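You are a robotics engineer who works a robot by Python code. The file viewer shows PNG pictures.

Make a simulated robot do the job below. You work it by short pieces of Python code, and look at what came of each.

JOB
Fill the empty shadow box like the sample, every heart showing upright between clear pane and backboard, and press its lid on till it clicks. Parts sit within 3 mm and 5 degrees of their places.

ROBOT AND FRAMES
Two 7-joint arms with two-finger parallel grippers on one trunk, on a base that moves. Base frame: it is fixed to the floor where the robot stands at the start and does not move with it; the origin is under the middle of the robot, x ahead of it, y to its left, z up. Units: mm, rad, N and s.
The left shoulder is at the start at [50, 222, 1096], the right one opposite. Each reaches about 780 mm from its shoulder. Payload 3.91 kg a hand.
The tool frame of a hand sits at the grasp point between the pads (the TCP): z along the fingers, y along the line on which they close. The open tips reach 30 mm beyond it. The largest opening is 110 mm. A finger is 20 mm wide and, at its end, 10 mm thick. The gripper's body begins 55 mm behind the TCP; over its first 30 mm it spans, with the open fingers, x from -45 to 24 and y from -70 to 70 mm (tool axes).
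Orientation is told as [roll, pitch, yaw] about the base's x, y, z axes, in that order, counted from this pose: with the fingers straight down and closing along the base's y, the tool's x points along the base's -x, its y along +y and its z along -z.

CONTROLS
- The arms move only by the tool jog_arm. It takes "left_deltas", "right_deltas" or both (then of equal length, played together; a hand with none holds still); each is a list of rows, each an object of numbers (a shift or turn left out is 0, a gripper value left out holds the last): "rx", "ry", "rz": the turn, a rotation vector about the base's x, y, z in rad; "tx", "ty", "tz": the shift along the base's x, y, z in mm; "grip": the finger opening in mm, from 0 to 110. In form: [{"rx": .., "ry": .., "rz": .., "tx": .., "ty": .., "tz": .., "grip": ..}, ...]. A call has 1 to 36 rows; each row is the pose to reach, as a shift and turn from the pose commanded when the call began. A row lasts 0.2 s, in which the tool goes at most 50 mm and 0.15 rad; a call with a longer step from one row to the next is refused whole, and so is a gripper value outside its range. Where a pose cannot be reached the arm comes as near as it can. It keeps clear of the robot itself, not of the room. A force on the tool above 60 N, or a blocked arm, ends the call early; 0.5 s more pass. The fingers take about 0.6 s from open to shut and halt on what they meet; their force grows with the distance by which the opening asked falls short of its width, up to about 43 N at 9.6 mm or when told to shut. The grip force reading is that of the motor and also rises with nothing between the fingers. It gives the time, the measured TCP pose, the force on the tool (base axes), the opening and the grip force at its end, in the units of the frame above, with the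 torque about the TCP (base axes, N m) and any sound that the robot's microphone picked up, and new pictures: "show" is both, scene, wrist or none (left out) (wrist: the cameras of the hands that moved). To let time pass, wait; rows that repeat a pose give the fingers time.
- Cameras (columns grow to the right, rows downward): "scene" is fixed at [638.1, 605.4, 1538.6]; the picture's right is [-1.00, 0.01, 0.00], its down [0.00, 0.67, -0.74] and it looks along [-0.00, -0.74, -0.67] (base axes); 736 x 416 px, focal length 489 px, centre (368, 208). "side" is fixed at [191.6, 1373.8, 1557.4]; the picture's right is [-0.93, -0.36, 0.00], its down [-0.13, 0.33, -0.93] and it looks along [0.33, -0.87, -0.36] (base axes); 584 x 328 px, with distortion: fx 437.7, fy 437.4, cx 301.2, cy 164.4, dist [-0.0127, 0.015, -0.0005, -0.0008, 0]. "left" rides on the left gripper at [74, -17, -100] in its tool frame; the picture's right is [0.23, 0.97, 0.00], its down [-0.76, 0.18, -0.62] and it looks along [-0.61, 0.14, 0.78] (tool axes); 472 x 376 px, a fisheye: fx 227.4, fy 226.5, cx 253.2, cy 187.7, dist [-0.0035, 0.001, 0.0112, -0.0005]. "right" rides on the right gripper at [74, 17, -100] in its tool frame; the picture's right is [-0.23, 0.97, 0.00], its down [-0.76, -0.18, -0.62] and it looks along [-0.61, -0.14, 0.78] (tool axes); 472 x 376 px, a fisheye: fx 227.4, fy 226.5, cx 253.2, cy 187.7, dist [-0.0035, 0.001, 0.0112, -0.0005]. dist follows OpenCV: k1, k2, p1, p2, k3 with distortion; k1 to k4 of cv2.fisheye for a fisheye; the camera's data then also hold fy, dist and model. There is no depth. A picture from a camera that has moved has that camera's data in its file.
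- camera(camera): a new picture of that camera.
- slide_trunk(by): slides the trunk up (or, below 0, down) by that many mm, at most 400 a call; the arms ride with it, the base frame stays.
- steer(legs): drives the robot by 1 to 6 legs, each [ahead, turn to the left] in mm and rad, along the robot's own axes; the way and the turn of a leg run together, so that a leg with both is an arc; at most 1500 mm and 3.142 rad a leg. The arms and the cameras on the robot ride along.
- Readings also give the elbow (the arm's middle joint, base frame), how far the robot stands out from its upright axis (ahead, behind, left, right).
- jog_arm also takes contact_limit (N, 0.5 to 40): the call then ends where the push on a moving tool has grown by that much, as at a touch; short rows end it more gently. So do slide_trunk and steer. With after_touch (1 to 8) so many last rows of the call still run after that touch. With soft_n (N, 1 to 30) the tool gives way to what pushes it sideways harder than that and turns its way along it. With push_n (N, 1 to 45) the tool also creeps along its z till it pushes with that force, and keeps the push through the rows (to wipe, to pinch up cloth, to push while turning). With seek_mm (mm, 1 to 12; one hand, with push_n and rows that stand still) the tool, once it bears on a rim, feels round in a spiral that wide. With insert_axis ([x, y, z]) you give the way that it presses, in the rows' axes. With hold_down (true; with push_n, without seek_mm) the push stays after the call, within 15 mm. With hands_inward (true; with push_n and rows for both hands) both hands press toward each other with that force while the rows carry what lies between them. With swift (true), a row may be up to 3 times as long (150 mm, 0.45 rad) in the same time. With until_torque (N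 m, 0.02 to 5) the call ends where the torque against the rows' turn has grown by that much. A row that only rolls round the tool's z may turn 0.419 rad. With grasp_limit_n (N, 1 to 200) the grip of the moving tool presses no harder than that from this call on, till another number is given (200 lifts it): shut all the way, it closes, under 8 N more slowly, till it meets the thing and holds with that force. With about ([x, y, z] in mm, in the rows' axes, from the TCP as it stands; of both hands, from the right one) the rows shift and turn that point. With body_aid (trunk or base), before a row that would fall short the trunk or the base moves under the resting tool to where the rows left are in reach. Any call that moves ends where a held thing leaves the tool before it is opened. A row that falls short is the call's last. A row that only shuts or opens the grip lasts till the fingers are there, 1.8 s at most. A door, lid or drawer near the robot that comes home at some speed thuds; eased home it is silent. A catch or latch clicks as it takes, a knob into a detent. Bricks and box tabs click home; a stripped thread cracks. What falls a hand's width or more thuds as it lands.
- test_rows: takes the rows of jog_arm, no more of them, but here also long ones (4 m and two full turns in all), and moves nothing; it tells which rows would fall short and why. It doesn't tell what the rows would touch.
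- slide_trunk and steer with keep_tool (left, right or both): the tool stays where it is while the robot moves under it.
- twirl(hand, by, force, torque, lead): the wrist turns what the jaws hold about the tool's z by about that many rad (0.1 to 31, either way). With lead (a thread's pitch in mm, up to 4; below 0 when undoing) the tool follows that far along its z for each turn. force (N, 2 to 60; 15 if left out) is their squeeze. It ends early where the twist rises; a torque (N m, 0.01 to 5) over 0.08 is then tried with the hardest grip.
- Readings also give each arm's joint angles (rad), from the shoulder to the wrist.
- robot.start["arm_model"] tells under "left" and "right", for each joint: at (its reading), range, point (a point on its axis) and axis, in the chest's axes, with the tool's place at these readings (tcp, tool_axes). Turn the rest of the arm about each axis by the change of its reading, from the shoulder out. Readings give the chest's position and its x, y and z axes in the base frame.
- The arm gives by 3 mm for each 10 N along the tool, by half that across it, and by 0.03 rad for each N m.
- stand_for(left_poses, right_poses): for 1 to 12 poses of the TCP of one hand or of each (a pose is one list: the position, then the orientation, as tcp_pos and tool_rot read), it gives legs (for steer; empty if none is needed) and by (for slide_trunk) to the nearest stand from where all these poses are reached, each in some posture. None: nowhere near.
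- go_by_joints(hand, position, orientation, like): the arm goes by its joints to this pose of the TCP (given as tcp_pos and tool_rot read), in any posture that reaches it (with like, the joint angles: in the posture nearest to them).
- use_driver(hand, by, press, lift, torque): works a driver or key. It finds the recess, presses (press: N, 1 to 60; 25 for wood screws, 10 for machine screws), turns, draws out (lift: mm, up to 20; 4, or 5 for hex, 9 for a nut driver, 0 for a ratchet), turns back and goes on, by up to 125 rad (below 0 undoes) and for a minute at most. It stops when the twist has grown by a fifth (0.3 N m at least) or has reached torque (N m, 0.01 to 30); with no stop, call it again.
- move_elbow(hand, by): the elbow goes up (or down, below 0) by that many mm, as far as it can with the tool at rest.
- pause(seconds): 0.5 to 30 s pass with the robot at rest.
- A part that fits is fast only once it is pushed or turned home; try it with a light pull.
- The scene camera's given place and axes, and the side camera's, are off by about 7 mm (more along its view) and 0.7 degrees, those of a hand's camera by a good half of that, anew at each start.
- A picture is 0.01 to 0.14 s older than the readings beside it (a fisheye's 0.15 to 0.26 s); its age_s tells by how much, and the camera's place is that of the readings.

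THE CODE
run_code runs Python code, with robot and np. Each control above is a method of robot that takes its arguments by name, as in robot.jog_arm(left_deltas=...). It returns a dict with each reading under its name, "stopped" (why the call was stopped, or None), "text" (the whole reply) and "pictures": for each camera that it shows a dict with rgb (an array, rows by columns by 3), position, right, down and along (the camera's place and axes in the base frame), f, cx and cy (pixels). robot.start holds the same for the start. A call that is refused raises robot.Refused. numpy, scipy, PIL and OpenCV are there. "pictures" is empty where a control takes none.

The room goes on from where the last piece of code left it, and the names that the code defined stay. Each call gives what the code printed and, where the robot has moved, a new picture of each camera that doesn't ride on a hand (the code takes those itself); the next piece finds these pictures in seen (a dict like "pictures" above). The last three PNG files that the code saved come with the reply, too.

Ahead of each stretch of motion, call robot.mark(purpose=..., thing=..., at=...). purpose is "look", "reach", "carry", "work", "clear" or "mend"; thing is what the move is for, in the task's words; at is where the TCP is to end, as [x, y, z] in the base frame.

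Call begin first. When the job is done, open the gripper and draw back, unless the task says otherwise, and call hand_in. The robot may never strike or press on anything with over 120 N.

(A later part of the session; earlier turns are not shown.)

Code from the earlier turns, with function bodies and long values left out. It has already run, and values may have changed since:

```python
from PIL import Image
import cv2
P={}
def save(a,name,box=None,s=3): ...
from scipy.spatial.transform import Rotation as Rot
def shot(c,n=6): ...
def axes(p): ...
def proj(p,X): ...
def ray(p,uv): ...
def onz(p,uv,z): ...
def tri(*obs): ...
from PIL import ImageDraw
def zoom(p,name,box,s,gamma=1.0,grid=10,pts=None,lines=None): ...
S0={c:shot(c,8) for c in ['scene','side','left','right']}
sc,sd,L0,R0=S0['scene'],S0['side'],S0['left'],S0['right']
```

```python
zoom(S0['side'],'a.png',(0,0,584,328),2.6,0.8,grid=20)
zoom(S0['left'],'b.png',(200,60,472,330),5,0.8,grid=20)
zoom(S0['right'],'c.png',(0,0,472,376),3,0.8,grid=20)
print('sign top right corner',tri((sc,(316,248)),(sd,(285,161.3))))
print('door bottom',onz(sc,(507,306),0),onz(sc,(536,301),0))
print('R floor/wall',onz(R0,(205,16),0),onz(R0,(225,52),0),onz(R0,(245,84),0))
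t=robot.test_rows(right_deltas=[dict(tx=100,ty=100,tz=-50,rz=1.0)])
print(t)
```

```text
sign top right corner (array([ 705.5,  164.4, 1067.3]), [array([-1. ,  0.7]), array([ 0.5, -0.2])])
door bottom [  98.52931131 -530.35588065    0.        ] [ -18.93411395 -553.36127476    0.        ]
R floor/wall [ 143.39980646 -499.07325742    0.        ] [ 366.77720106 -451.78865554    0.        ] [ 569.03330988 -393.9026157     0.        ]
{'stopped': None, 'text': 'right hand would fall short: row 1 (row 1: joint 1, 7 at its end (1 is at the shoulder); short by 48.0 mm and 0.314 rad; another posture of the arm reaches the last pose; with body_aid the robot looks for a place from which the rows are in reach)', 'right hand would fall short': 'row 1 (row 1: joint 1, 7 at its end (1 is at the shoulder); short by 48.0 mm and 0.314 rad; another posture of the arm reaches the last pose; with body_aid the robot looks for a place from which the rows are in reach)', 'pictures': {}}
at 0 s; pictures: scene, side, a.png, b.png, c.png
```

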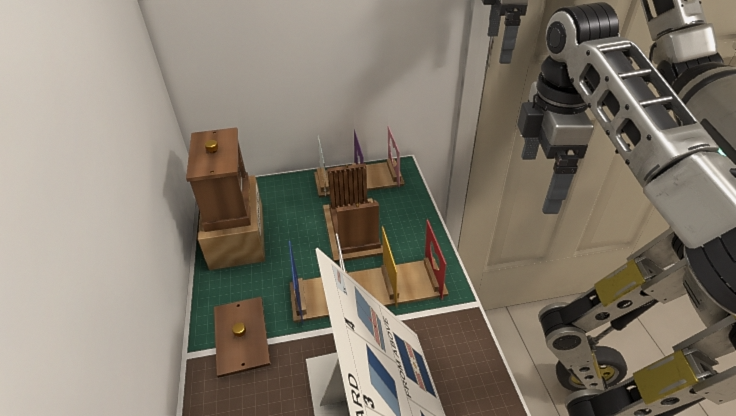

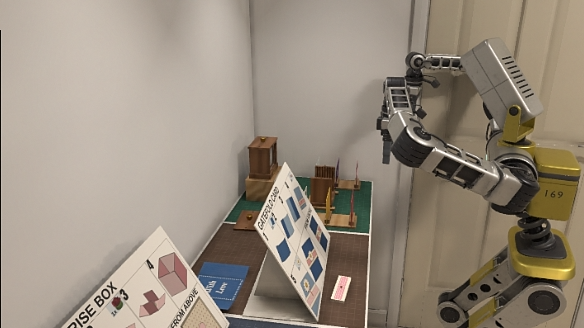

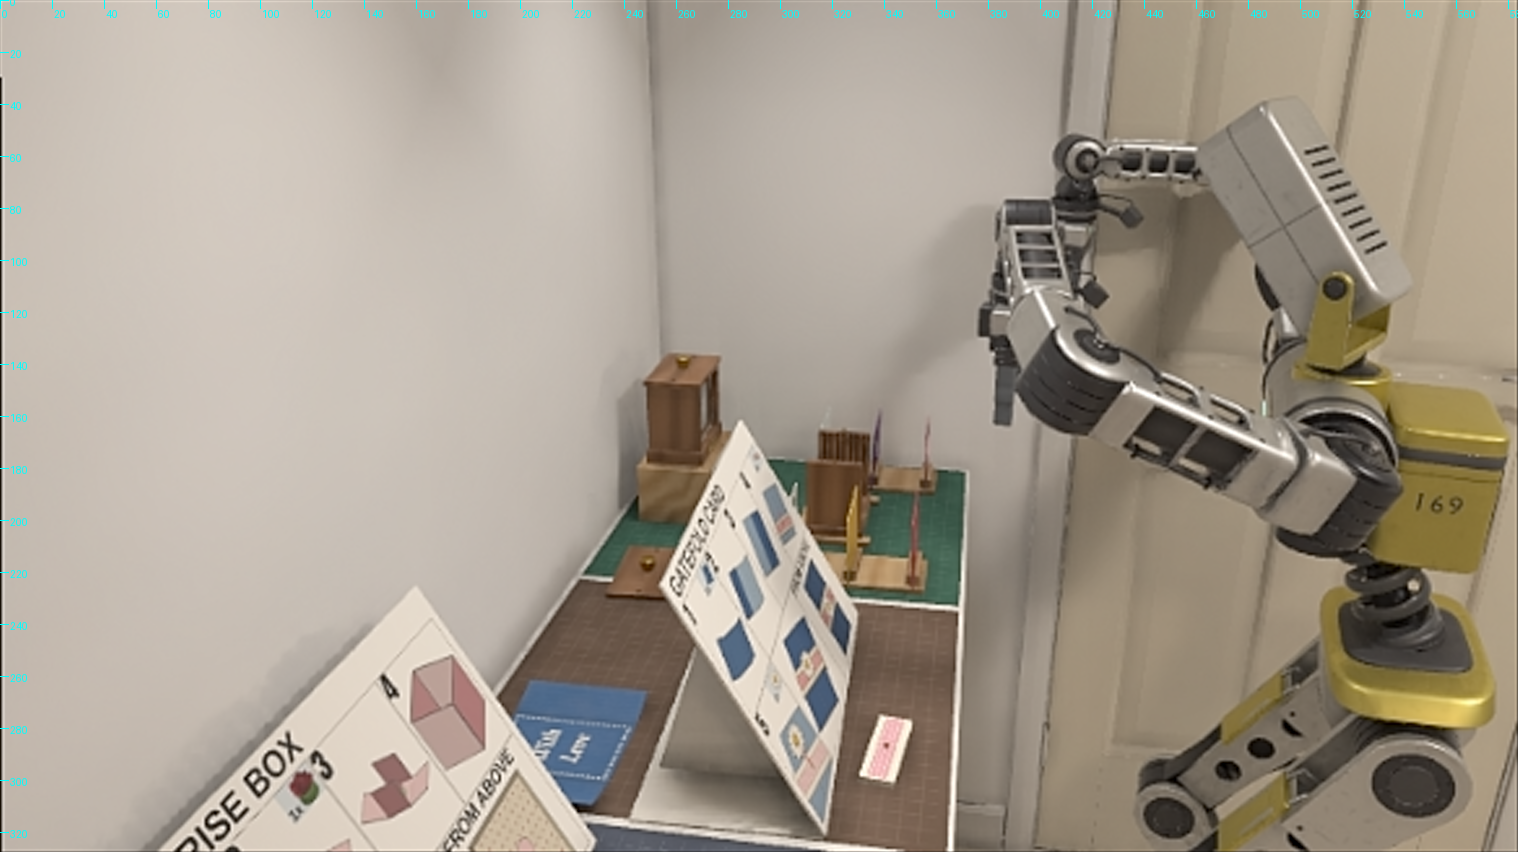

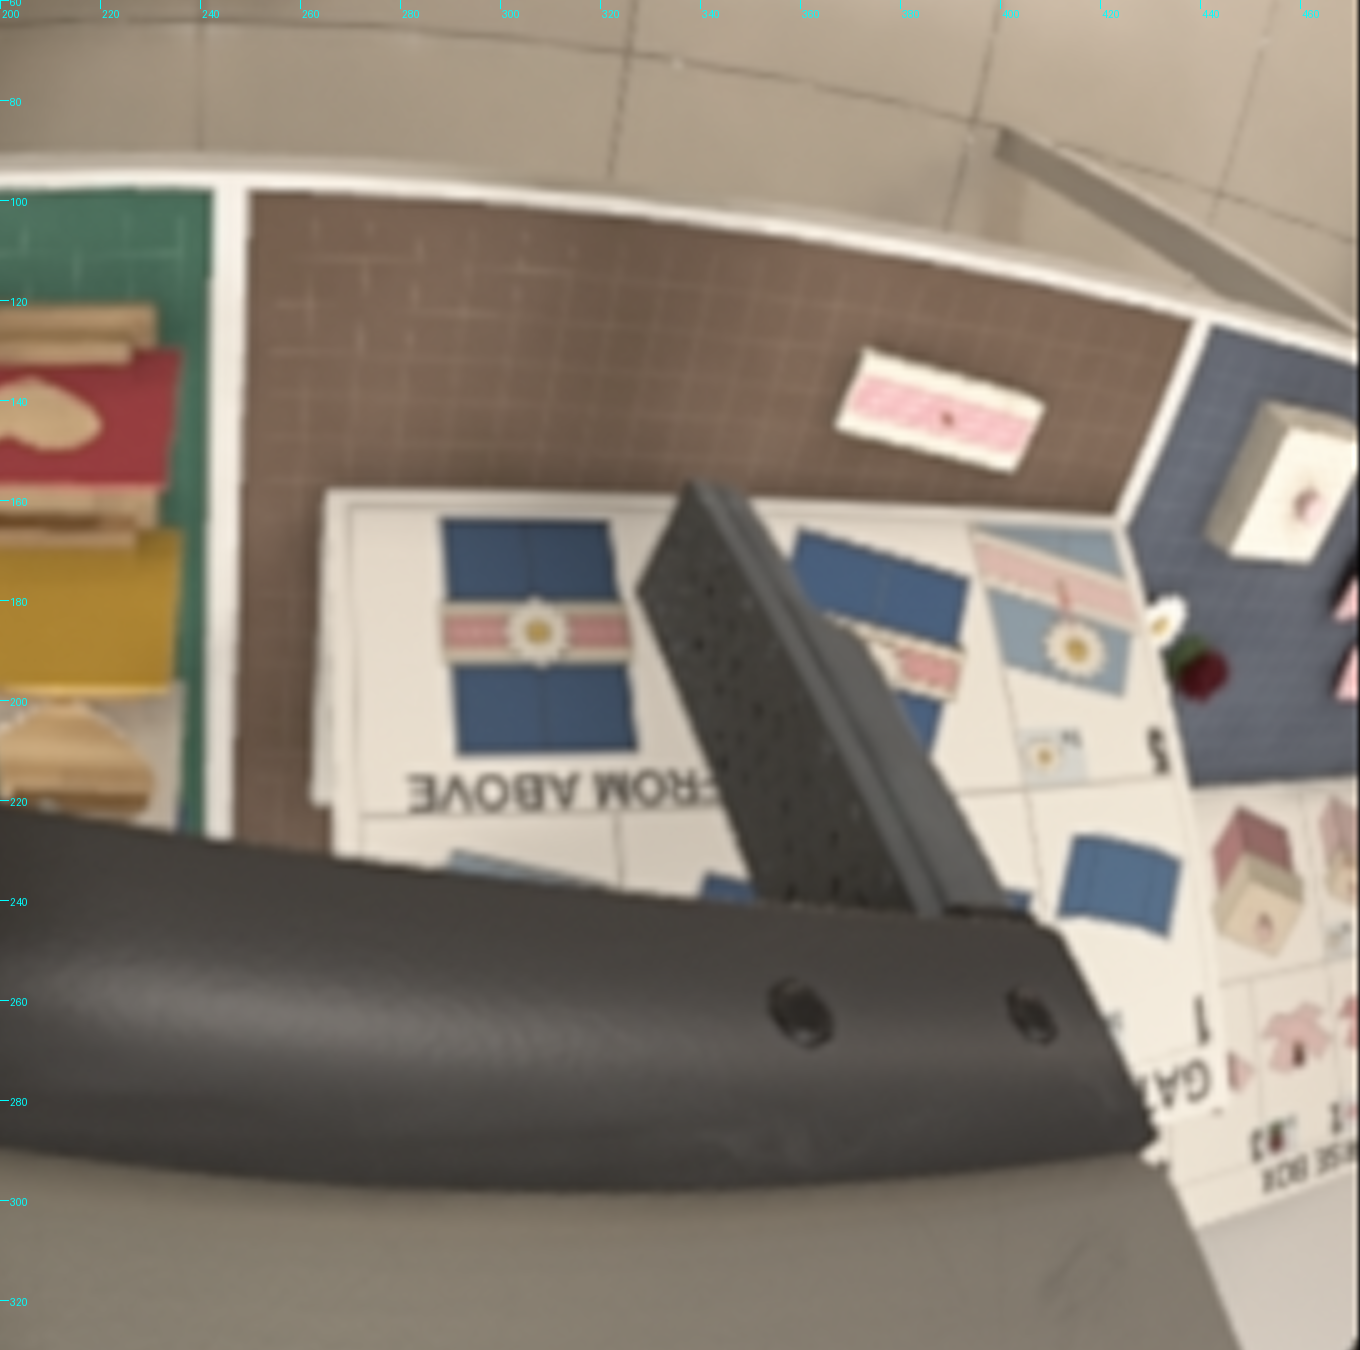

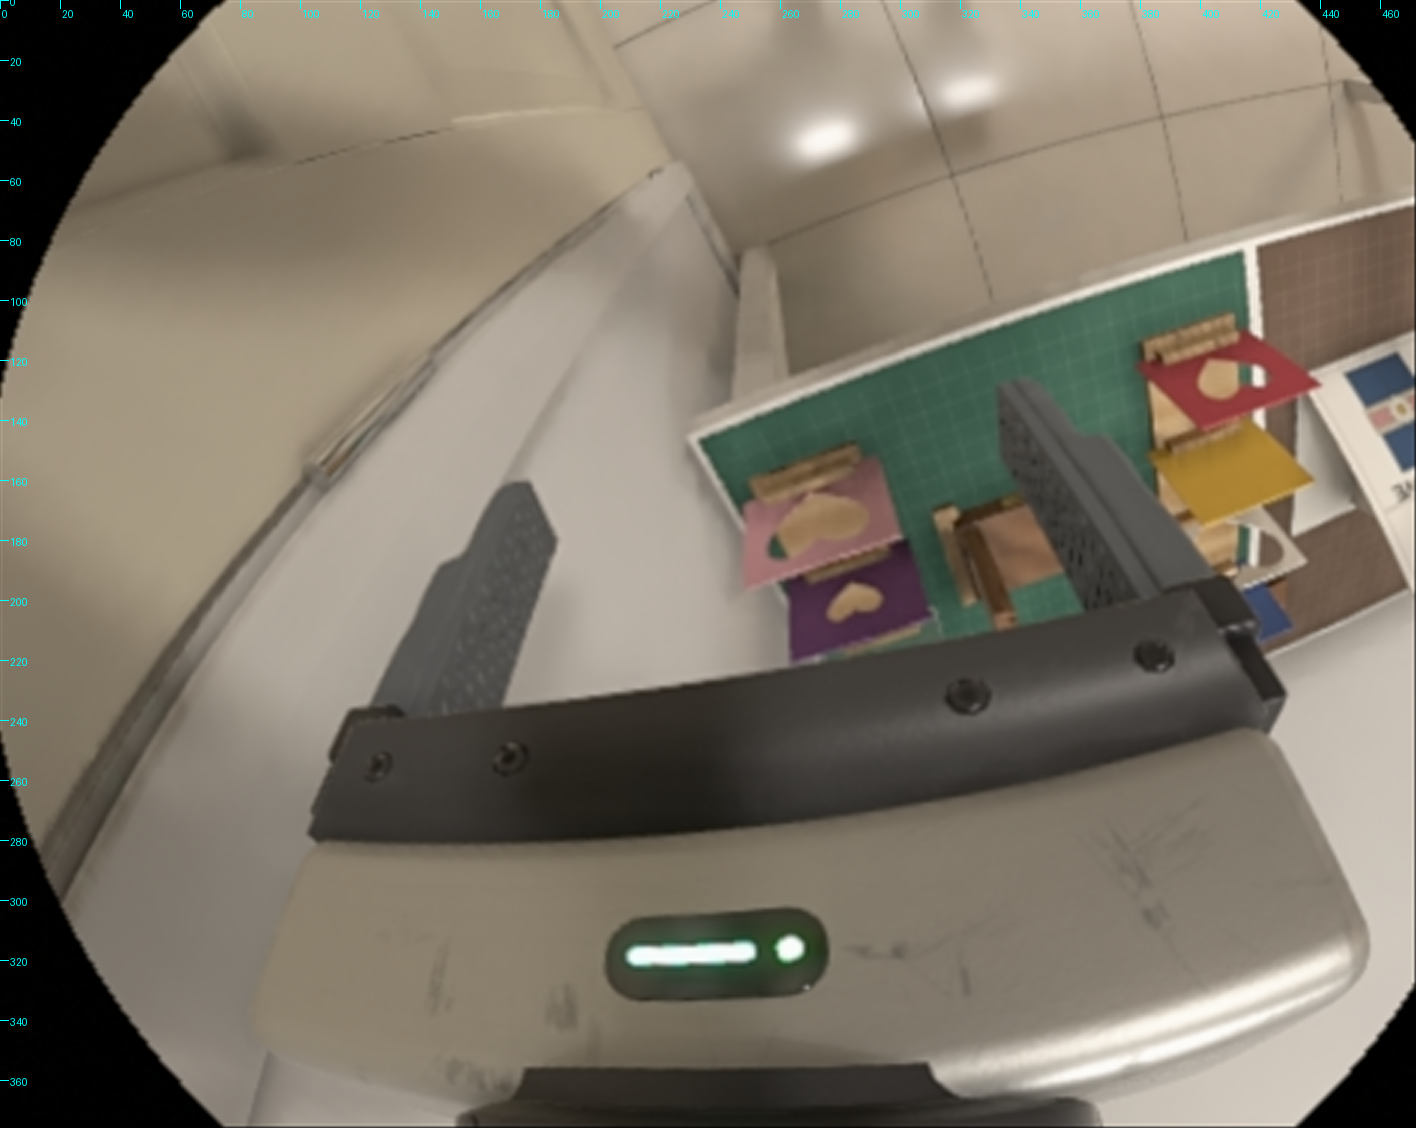

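```python
AM=robot.start['arm_model']['right']
q0=np.array(AM['at']); QR=np.array(AM['range']); PT=np.array(AM['point']); AX=np.array(AM['axis']); AX/=np.linalg.norm(AX,axis=1)[:,None]
R00=np.diag([-1.,1,-1])
def Rtool(rpy): return Rot.from_euler('xyz',rpy).as_matrix()@R00
def rpy_of(R): return Rot.from_matrix(R@R00.T).as_euler('xyz')
def fk(q):
    R=np.eye(3); t=np.zeros(3); pts=[]; ax=[]
    for i in range(7):
        pts.append(R@PT[i]+t); ax.append(R@AX[i])
        Ri=Rot.from_rotvec(AX[i]*(q[i]-q0[i])).as_matrix()
        t=R@(PT[i]-Ri@PT[i])+t; R=R@Ri
    return R@np.array(AM['tcp'])+t, R@np.array(AM['tool_axes']).T, np.array(pts), np.array(ax)
def ikstep(q,p,R,it=30):
    q=q.copy()
    for k in range(it):
        pc,Rc,pts,ax=fk(q)
        e=np.r_[(p-pc)/300,Rot.from_matrix(R@Rc.T).as_rotvec()]
        if np.linalg.norm(e)<1e-4: break
        J=np.vstack([np.cross(ax,pc-pts).T/300,ax.T])
        dq=J.T@np.linalg.solve(J@J.T+1e-4*np.eye(6),e)
        lock=((q+dq<QR[:,0]+.03)&(dq<0))|((q+dq>QR[:,1]-.03)&(dq>0))
        if lock.any():
            J[:,lock]=0; dq=J.T@np.linalg.solve(J@J.T+1e-4*np.eye(6),e)
        q+=dq*min(1,0.3/np.abs(dq).max())
    return q,np.linalg.norm(e)
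TH=np.radians(10.7)
def Rz(a): return Rot.from_rotvec([0,0,a]).as_matrix()
def W(u,v,z): return Rz(TH)@np.array([u,v,z],float)
def T(X): return np.array(X)@Rz(TH)
def sim(ahead,turn,dz,targets,q=None,verbose=True):
    c=np.array([ahead*np.sin(turn)/turn,ahead*(1-np.cos(turn))/turn,1096+dz]); Rb=Rz(turn)
    q=q0.copy() if q is None else q
    pc,Rc,pts,_=fk(q)
    print('shoulder',T(c+Rb@pts[1]).round(),'tcp',T(c+Rb@pc).round())
    for name,p,R in targets:
        pl=Rb.T@(p-c); Rl=Rb.T@R
        pc,Rc,_,_=fk(q); rv=Rot.from_matrix(Rl@Rc.T).as_rotvec(); em=0
        for s in np.linspace(0,1,15)[1:]:
            q,e=ikstep(q,pc+(pl-pc)*s,Rot.from_rotvec(rv*s).as_matrix()@Rc); em=max(em,e)
        print(f'{name:8s}',q.round(2),'err',round(em,3),'elbow',T(c+Rb@fk(q)[2][3]).round())
    return q
RG=Rtool([0,0,TH-np.pi/2])
def seq(RG):
    tg=[]
    for n,u,v in [('yel',590,-99),('pur',588,-414),('blue',752,-99),('red',507,-99),('pink',509,-414),('white',672,-99),('pane',667,-414)]:
        tg+=[(n+'^',W(u,v,1050),RG),(n,W(u,v,925),RG),(n+'^',W(u,v,1060),RG),('box^',W(629,-262,1060),RG),('box',W(629,-262,950),RG)]
    return tg
q=sim(80,0.8,0,seq(RG))
```

```text
shoulder [ 245. -136. 1096.] tcp [ 570.  -11. 1147.]
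yel^     [-0.05  2.53 -0.15  1.89 -0.65  1.18 -0.89] err 0.0 elbow [ 371. -260. 1336.]
yel      [-0.32  2.46 -0.21  2.01 -0.82  0.79 -0.78] err 0.0 elbow [ 428. -241. 1307.]
yel^     [-0.04  2.54 -0.15  1.87 -0.64  1.21 -0.9 ] err 0.0 elbow [ 367. -261. 1338.]
box^     [ 0.2   2.35 -0.52  1.62 -0.8   1.35 -1.29] err 0.0 elbow [ 352. -328. 1298.]
box      [ 0.12  2.22 -0.64  1.75 -0.93  1.07 -1.21] err 0.0 elbow [ 382. -339. 1267.]
pur^     [ 0.46  2.36 -0.97  1.45 -0.83  1.38 -1.7 ] err 0.0 elbow [ 307. -362. 1281.]
pur      [ 0.49  2.21 -1.19  1.57 -0.93  1.07 -1.64] err 0.0 elbow [ 332. -381. 1244.]
pur^     [ 0.46  2.37 -0.95  1.44 -0.82  1.41 -1.71] err 0.0 elbow [ 306. -361. 1283.]
box^     [ 0.16  2.39 -0.55  1.62 -0.75  1.32 -1.32] err 0.0 elbow [ 352. -318. 1307.]
box      [ 0.08  2.26 -0.65  1.75 -0.87  1.03 -1.24] err 0.0 elbow [ 384. -329. 1276.]
blue^    [-0.66  2.48  0.12  1.04 -0.6   1.41 -1.2 ] err 0.0 elbow [ 481. -193. 1270.]
blue     [-0.84  2.41  0.11  1.18 -0.63  1.1  -1.16] err 0.0 elbow [ 505. -195. 1230.]
blue^    [-0.65  2.48  0.12  1.02 -0.59  1.44 -1.2 ] err 0.0 elbow [ 479. -192. 1272.]
box^     [ 0.23  2.31 -0.5   1.62 -0.85  1.39 -1.25] err 0.0 elbow [ 353. -337. 1289.]
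box      [ 0.17  2.18 -0.64  1.75 -0.99  1.11 -1.17] err 0.0 elbow [ 380. -348. 1257.]
red^     [ 0.21  2.51 -0.17  2.2  -0.7   1.19 -0.7 ] err 0.0 elbow [ 322. -299. 1334.]
red      [-0.12  2.46 -0.27  2.34 -1.01  0.74 -0.52] err 0.0 elbow [ 392. -266. 1320.]
red^     [ 0.23  2.52 -0.15  2.18 -0.68  1.22 -0.71] err 0.0 elbow [ 318. -300. 1335.]
box^     [ 0.25  2.29 -0.49  1.62 -0.88  1.41 -1.23] err 0.0 elbow [ 354. -342. 1283.]
box      [ 0.21  2.16 -0.64  1.75 -1.02  1.14 -1.15] err 0.0 elbow [ 379. -354. 1250.]
pink^    [ 0.81  2.51 -1.09  1.74 -0.98  1.45 -1.62] err 0.0 elbow [ 223. -383. 1262.]
pink     [ 0.87  2.39 -1.4   1.85 -1.15  1.13 -1.54] err 0.0 elbow [ 244. -403. 1230.]
pink^    [ 0.8   2.52 -1.06  1.72 -0.97  1.48 -1.63] err 0.0 elbow [ 222. -381. 1265.]
box^     [ 0.28  2.25 -0.47  1.62 -0.92  1.45 -1.21] err 0.0 elbow [ 355. -349. 1274.]
box      [ 0.25  2.12 -0.65  1.75 -1.06  1.18 -1.13] err 0.0 elbow [ 377. -361. 1242.]
white^   [-0.33  2.32  0.14  1.52 -0.84  1.38 -0.9 ] err 0.0 elbow [ 439. -265. 1283.]
white    [-0.54  2.24  0.1   1.64 -0.96  1.06 -0.83] err 0.0 elbow [ 471. -261. 1245.]
white^   [-0.32  2.33  0.15  1.5  -0.83  1.4  -0.91] err 0.0 elbow [ 437. -263. 1285.]
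box^     [ 0.36  2.16 -0.43  1.62 -1.03  1.54 -1.15] err 0.0 elbow [ 359. -365. 1250.]
box      [ 0.37  2.05 -0.67  1.75 -1.16  1.27 -1.09] err 0.0 elbow [ 375. -375. 1219.]
pane^    [ 0.32  2.03 -0.56  1.06 -1.1   1.62 -1.66] err 0.0 elbow [ 382. -372. 1218.]
pane     [ 0.45  1.92 -0.9   1.2  -1.11  1.31 -1.61] err 0.0 elbow [ 387. -385. 1180.]
pane^    [ 0.31  2.03 -0.53  1.04 -1.1   1.65 -1.66] err 0.0 elbow [ 383. -370. 1219.]
box^     [ 0.35  2.17 -0.43  1.62 -1.02  1.53 -1.15] err 0.0 elbow [ 359. -364. 1252.]
box      [ 0.36  2.05 -0.66  1.75 -1.15  1.26 -1.09] err 0.0 elbow [ 375. -374. 1221.]
at 0 s; pictures: none, as the robot has not moved
```

```python
def brief(r):
    ks=['stopped','time_s','right_tcp_pos','right_tool_rot','right_ft_force','right_wrist_torque','right_finger_gap','right_gripper_force','right_joint angles']
    print({k.replace('right_',''):(np.array(r[k]).tolist()) for k in ks if k in r})
    print(' uvz',T(r['right_tcp_pos']).round(1),'elbow',T(r['right_elbow']).round(), {k:v for k,v in r.items() if k not in robot.start})
robot.mark(purpose='reach',thing='clear pane',at=W(568,14,1147).tolist())
r=robot.steer(legs=[[80,0.85]])
print(r['text'])
V1=shot('right',10)
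zoom(V1,'a.png',(0,0,472,376),3,0.8,grid=20)
```

```text
time_s: 2.7
left_tcp_pos: [283.5, 376.3, 1115.7]
left_tool_rot: [0.0, 0.0, 0.848]
left_ft_force: [-0.4, -0.1, 0.7]
left_wrist_torque: [0.0, -0.02, -0.02]
left_finger_gap: 110.0
left_gripper_force: 0.1
left_joint angles: [1.997, 0.415, -1.415, 1.607, -1.152, 1.866, -1.854]
left_elbow: [30.1, 472.8, 1214.1]
right_tcp_pos: [556.7, 122.1, 1147.8]
right_tool_rot: [-0.001, 0.001, 0.848]
right_ft_force: [-0.1, 0.3, -0.1]
right_wrist_torque: [0.01, 0.0, 0.0]
right_finger_gap: 110.1
right_gripper_force: 0.1
right_joint angles: [-0.258, 2.386, 0.539, 1.665, -0.778, 1.625, -2.69]
right_elbow: [466.8, -150.9, 1306.4]
trunk travel left (down, up): [-338.0, 145.0]
robot x, y, heading: [71.7, 30.5, 0.847]
stands out: [443.0, 293.0, 387.0, 493.0]
chest position: [70.1, 32.3, 1095.3]
chest axes: [[0.6615, 0.7499, 0.0002], [-0.7499, 0.6615, 0.0001], [-0.0001, -0.0002, 1.0]]
at 3 s; pictures: scene, side, a.png
```

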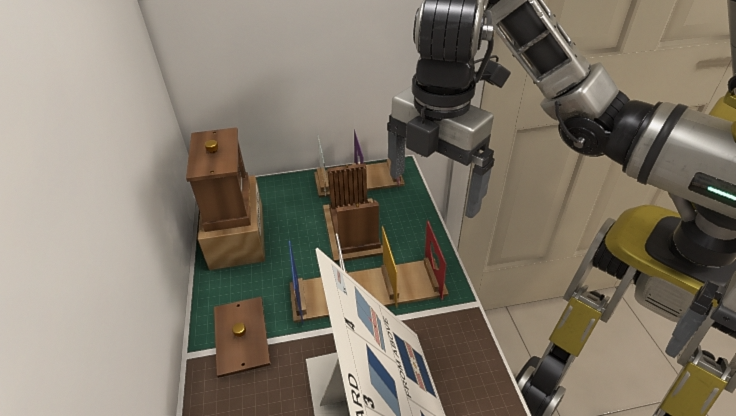

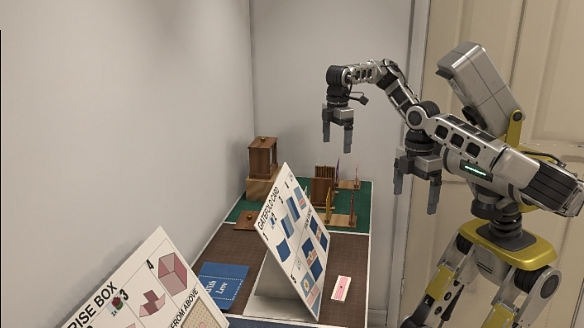

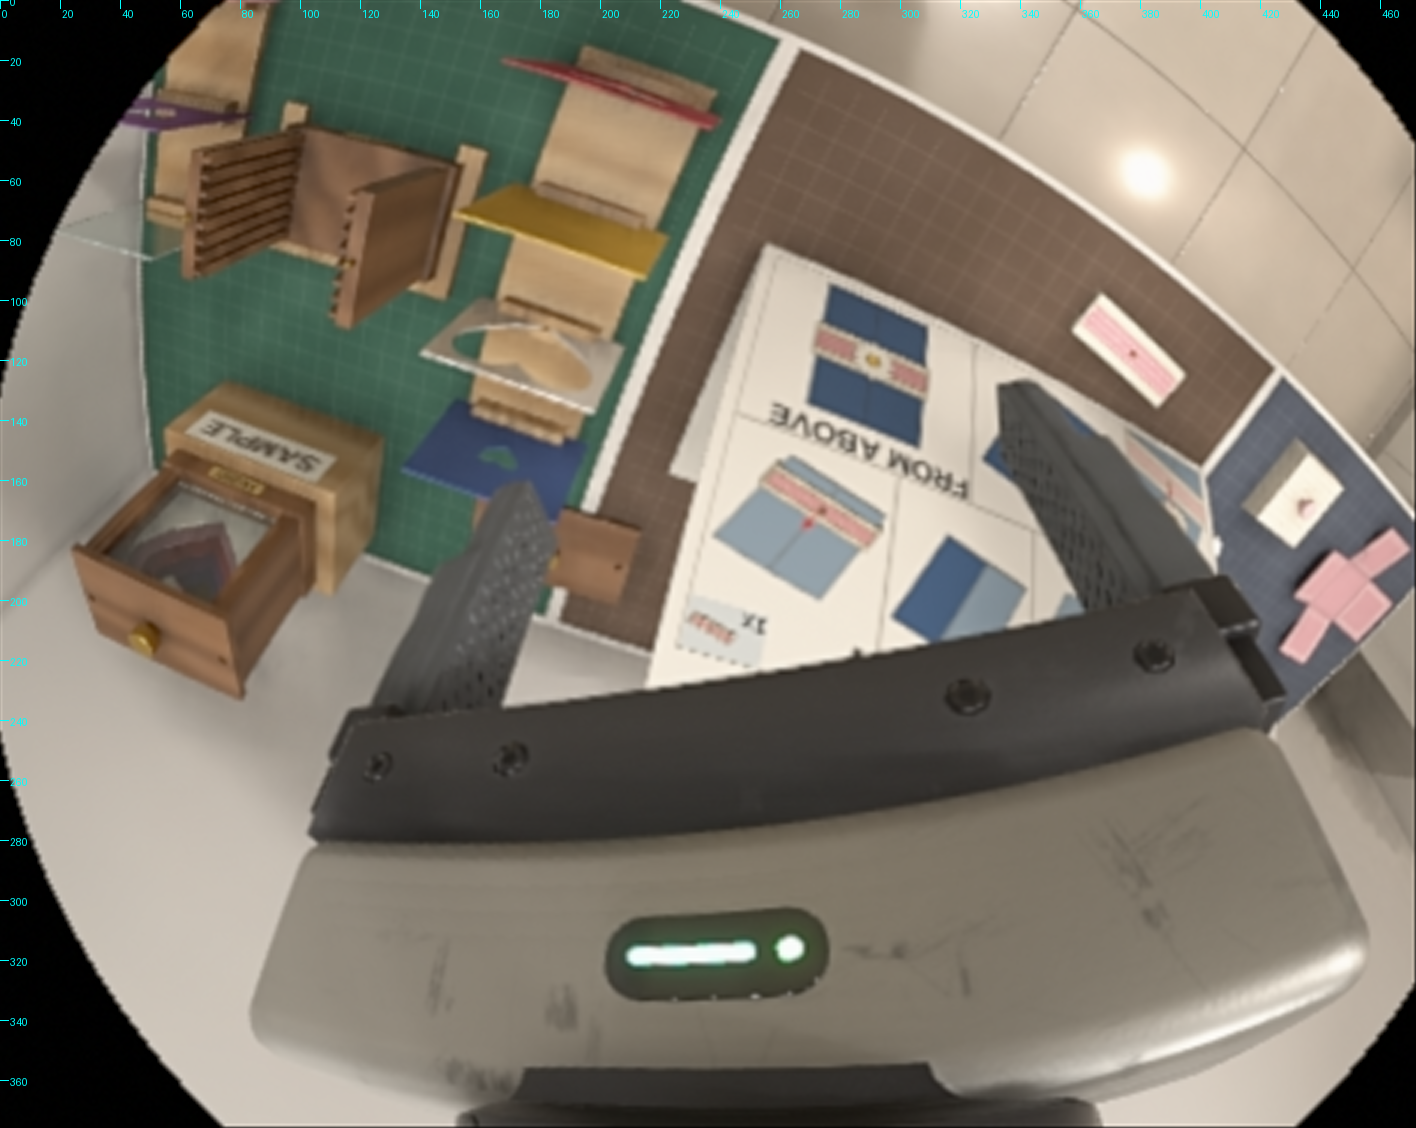

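```python
V1=shot('right',24)
zoom(V1,'a.png',(15,135,125,240),10,0.65,grid=10)
zoom(V1,'b.png',(10,15,175,120),9,0.75,grid=10)
zoom(V1,'c.png',(120,5,275,210),6,0.75,grid=10)
```

```text
at 3 s; pictures: a.png, b.png, c.png
```

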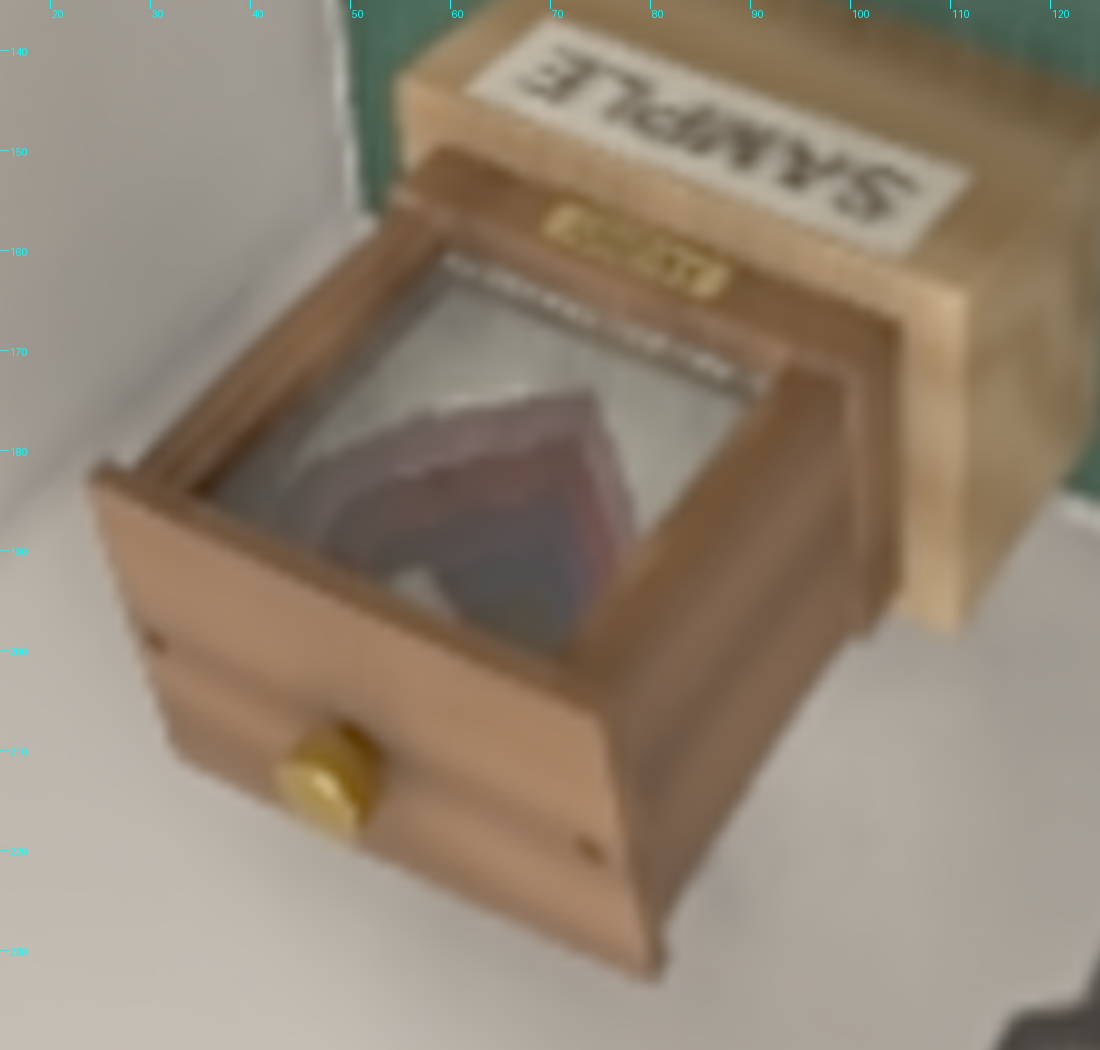

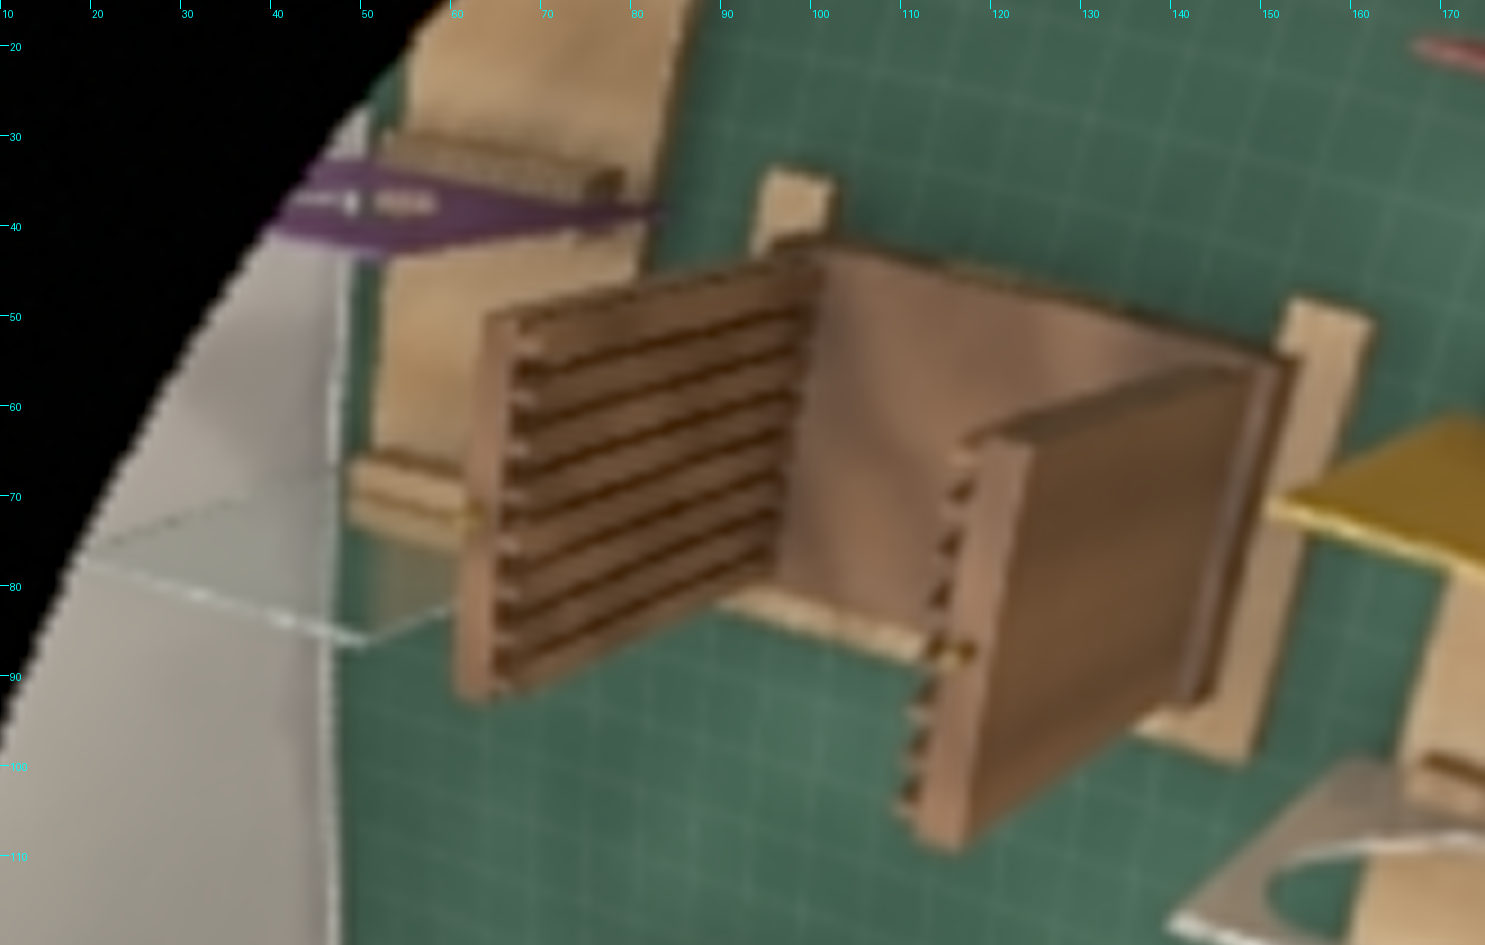

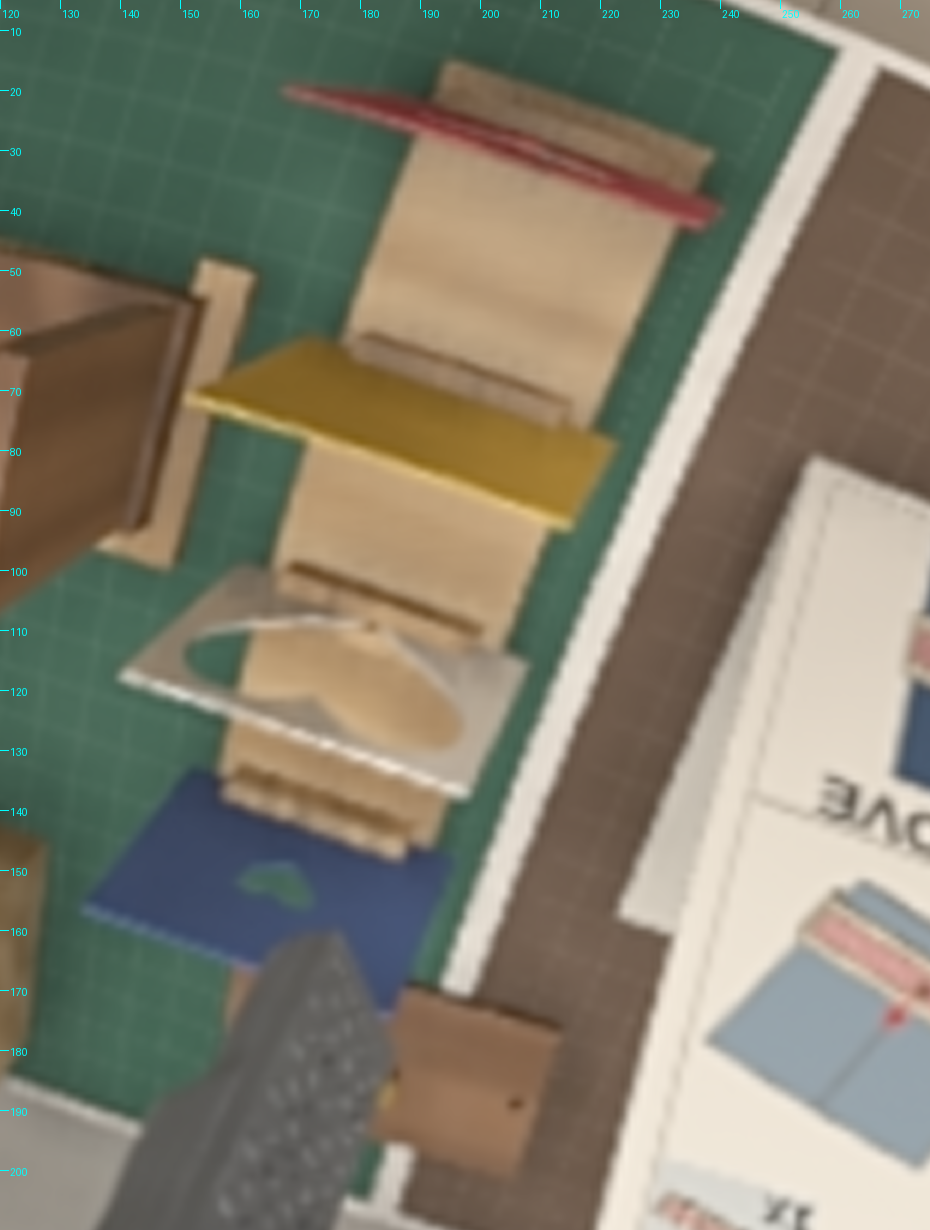

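```python
last=r
def cur():
    return np.array(last['right_tcp_pos'],float),Rtool(last['right_tool_rot'])
def mkrows(pts,R=None,grip=None,vmax=42,wmax=0.135,blend=25,p0=None,R0_=None,gspan=(0,1),nmin=2):
    pc,Rc=cur()
    if p0 is not None: pc=np.array(p0,float)
    if R0_ is not None: Rc=R0_
    P_=[pc]+[np.array(p,float) for p in pts]
    path=[P_[0]]
    for i in range(1,len(P_)-1):
        a,b,c=P_[i-1],P_[i],P_[i+1]
        bl=blend[i-1] if isinstance(blend,(list,tuple)) else blend
        d1=min(bl,np.linalg.norm(a-b)*(.5 if i>1 else .95)); d2=min(bl,np.linalg.norm(c-b)*(.5 if i<len(P_)-2 else .95))
        s=b+(a-b)/np.linalg.norm(a-b)*d1; e=b+(c-b)/np.linalg.norm(c-b)*d2
        for t in np.linspace(0,1,15): path.append((1-t)**2*s+2*t*(1-t)*b+t*t*e)
    path.append(P_[-1]); path=np.array(path)
    cum=np.r_[0,np.cumsum(np.linalg.norm(np.diff(path,axis=0),axis=1))]; L=max(cum[-1],1e-6)
    rv=np.zeros(3) if R is None else Rot.from_matrix(R@Rc.T).as_rotvec()
    n=nmin
    while True:
        w=np.array([min(1,(i+1)/2.5,(n-i)/2.8) for i in range(n)]); w/=w.sum()
        if w.max()*L<=vmax and w.max()*np.linalg.norm(rv)<=wmax: break
        n+=1
    g0=last['right_finger_gap']; rows=[]
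    for s in np.cumsum(w):
        p=np.array([np.interp(s*L,cum,path[:,k]) for k in range(3)])-pc
        row=dict(tx=p[0],ty=p[1],tz=p[2],rx=rv[0]*s,ry=rv[1]*s,rz=rv[2]*s)
        if grip is not None:
            f=np.clip((s-gspan[0])/(gspan[1]-gspan[0]),0,1)
            if f>0: row['grip']=np.clip(g0+(grip-g0)*f,0,110)
        rows.append({k:float(v) for k,v in row.items()})
    return rows
def jog(rows,test=True,**kw):
    global last
    if test:
        t=robot.test_rows(right_deltas=rows)
        if 'fall short:' in t['text'] and 'none' not in t['text'].lower()[:60]:
            print('TEST',t['text']); raise RuntimeError('short')
    last=robot.jog_arm(right_deltas=rows,**kw); brief(last); return last
print('yel+',T(tri((sc,(396.3,271.5)),(R0,(437.7,159.7)),(V1,(215,92.5)))[0]))
print('yel-',T(tri((sc,(382,225)),(R0,(401.3,175)),(V1,(151,71.2)))[0]))
tgt=W(590,-99,990)
rows=mkrows([tgt],RG,grip=34)
print(len(rows),robot.test_rows(right_deltas=rows))
```

```text
yel+ [597.24423073 -38.45697411 908.7       ]
yel- [ 597.44405334 -145.65800056  912.6       ]
19 {'stopped': None, 'text': 'every row is in reach', 'every row is in reach': '', 'pictures': {}}
at 3 s; pictures: scene, side
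```

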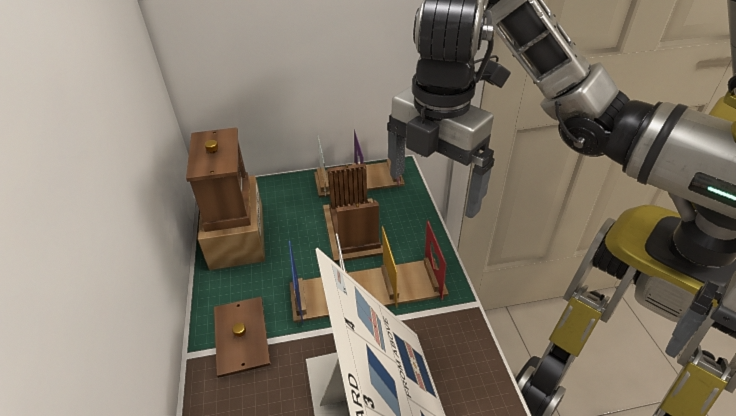

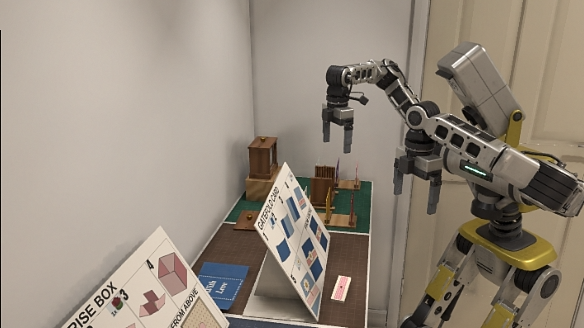

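```python
def jog(rows,test=True,**kw):
    global last
    if test:
        t=robot.test_rows(right_deltas=rows)
        if 'every row is in reach' not in t['text']:
            print('TEST',t['text']); raise RuntimeError('short')
    last=robot.jog_arm(right_deltas=rows,**kw); brief(last); return last
SC1=shot('scene',4)
tgt=W(596,-93,985)
robot.mark(purpose='reach',thing='backboard',at=tgt.tolist())
jog(mkrows([W(594,-85,1045),tgt],RG,grip=34,blend=50))
V2=shot('right',16); SC2=shot('scene',3)
zoom(V2,'a.png',(0,0,472,376),3,0.8,grid=20)
zoom(SC2,'b.png',(320,90,460,320),6,0.7)
```

```text
{'stopped': None, 'time_s': 7.1, 'tcp_pos': [603.3, 18.8, 984.5], 'tool_rot': [-0.002, 0.0, -1.387], 'ft_force': [0.3, 0.2, -0.1], 'wrist_torque': [0.0, 0.02, -0.01], 'finger_gap': 32.9, 'gripper_force': 0.3, 'joint angles': [-0.058, 2.313, -0.192, 1.981, -0.922, 1.107, -0.709]}
 uvz [596.3 -93.5 984.5] elbow [ 411. -281. 1292.] {"right joints allow a turn about the tool's z of": [3.84, -2.443]}
at 7 s; pictures: scene, side, a.png, b.png
```

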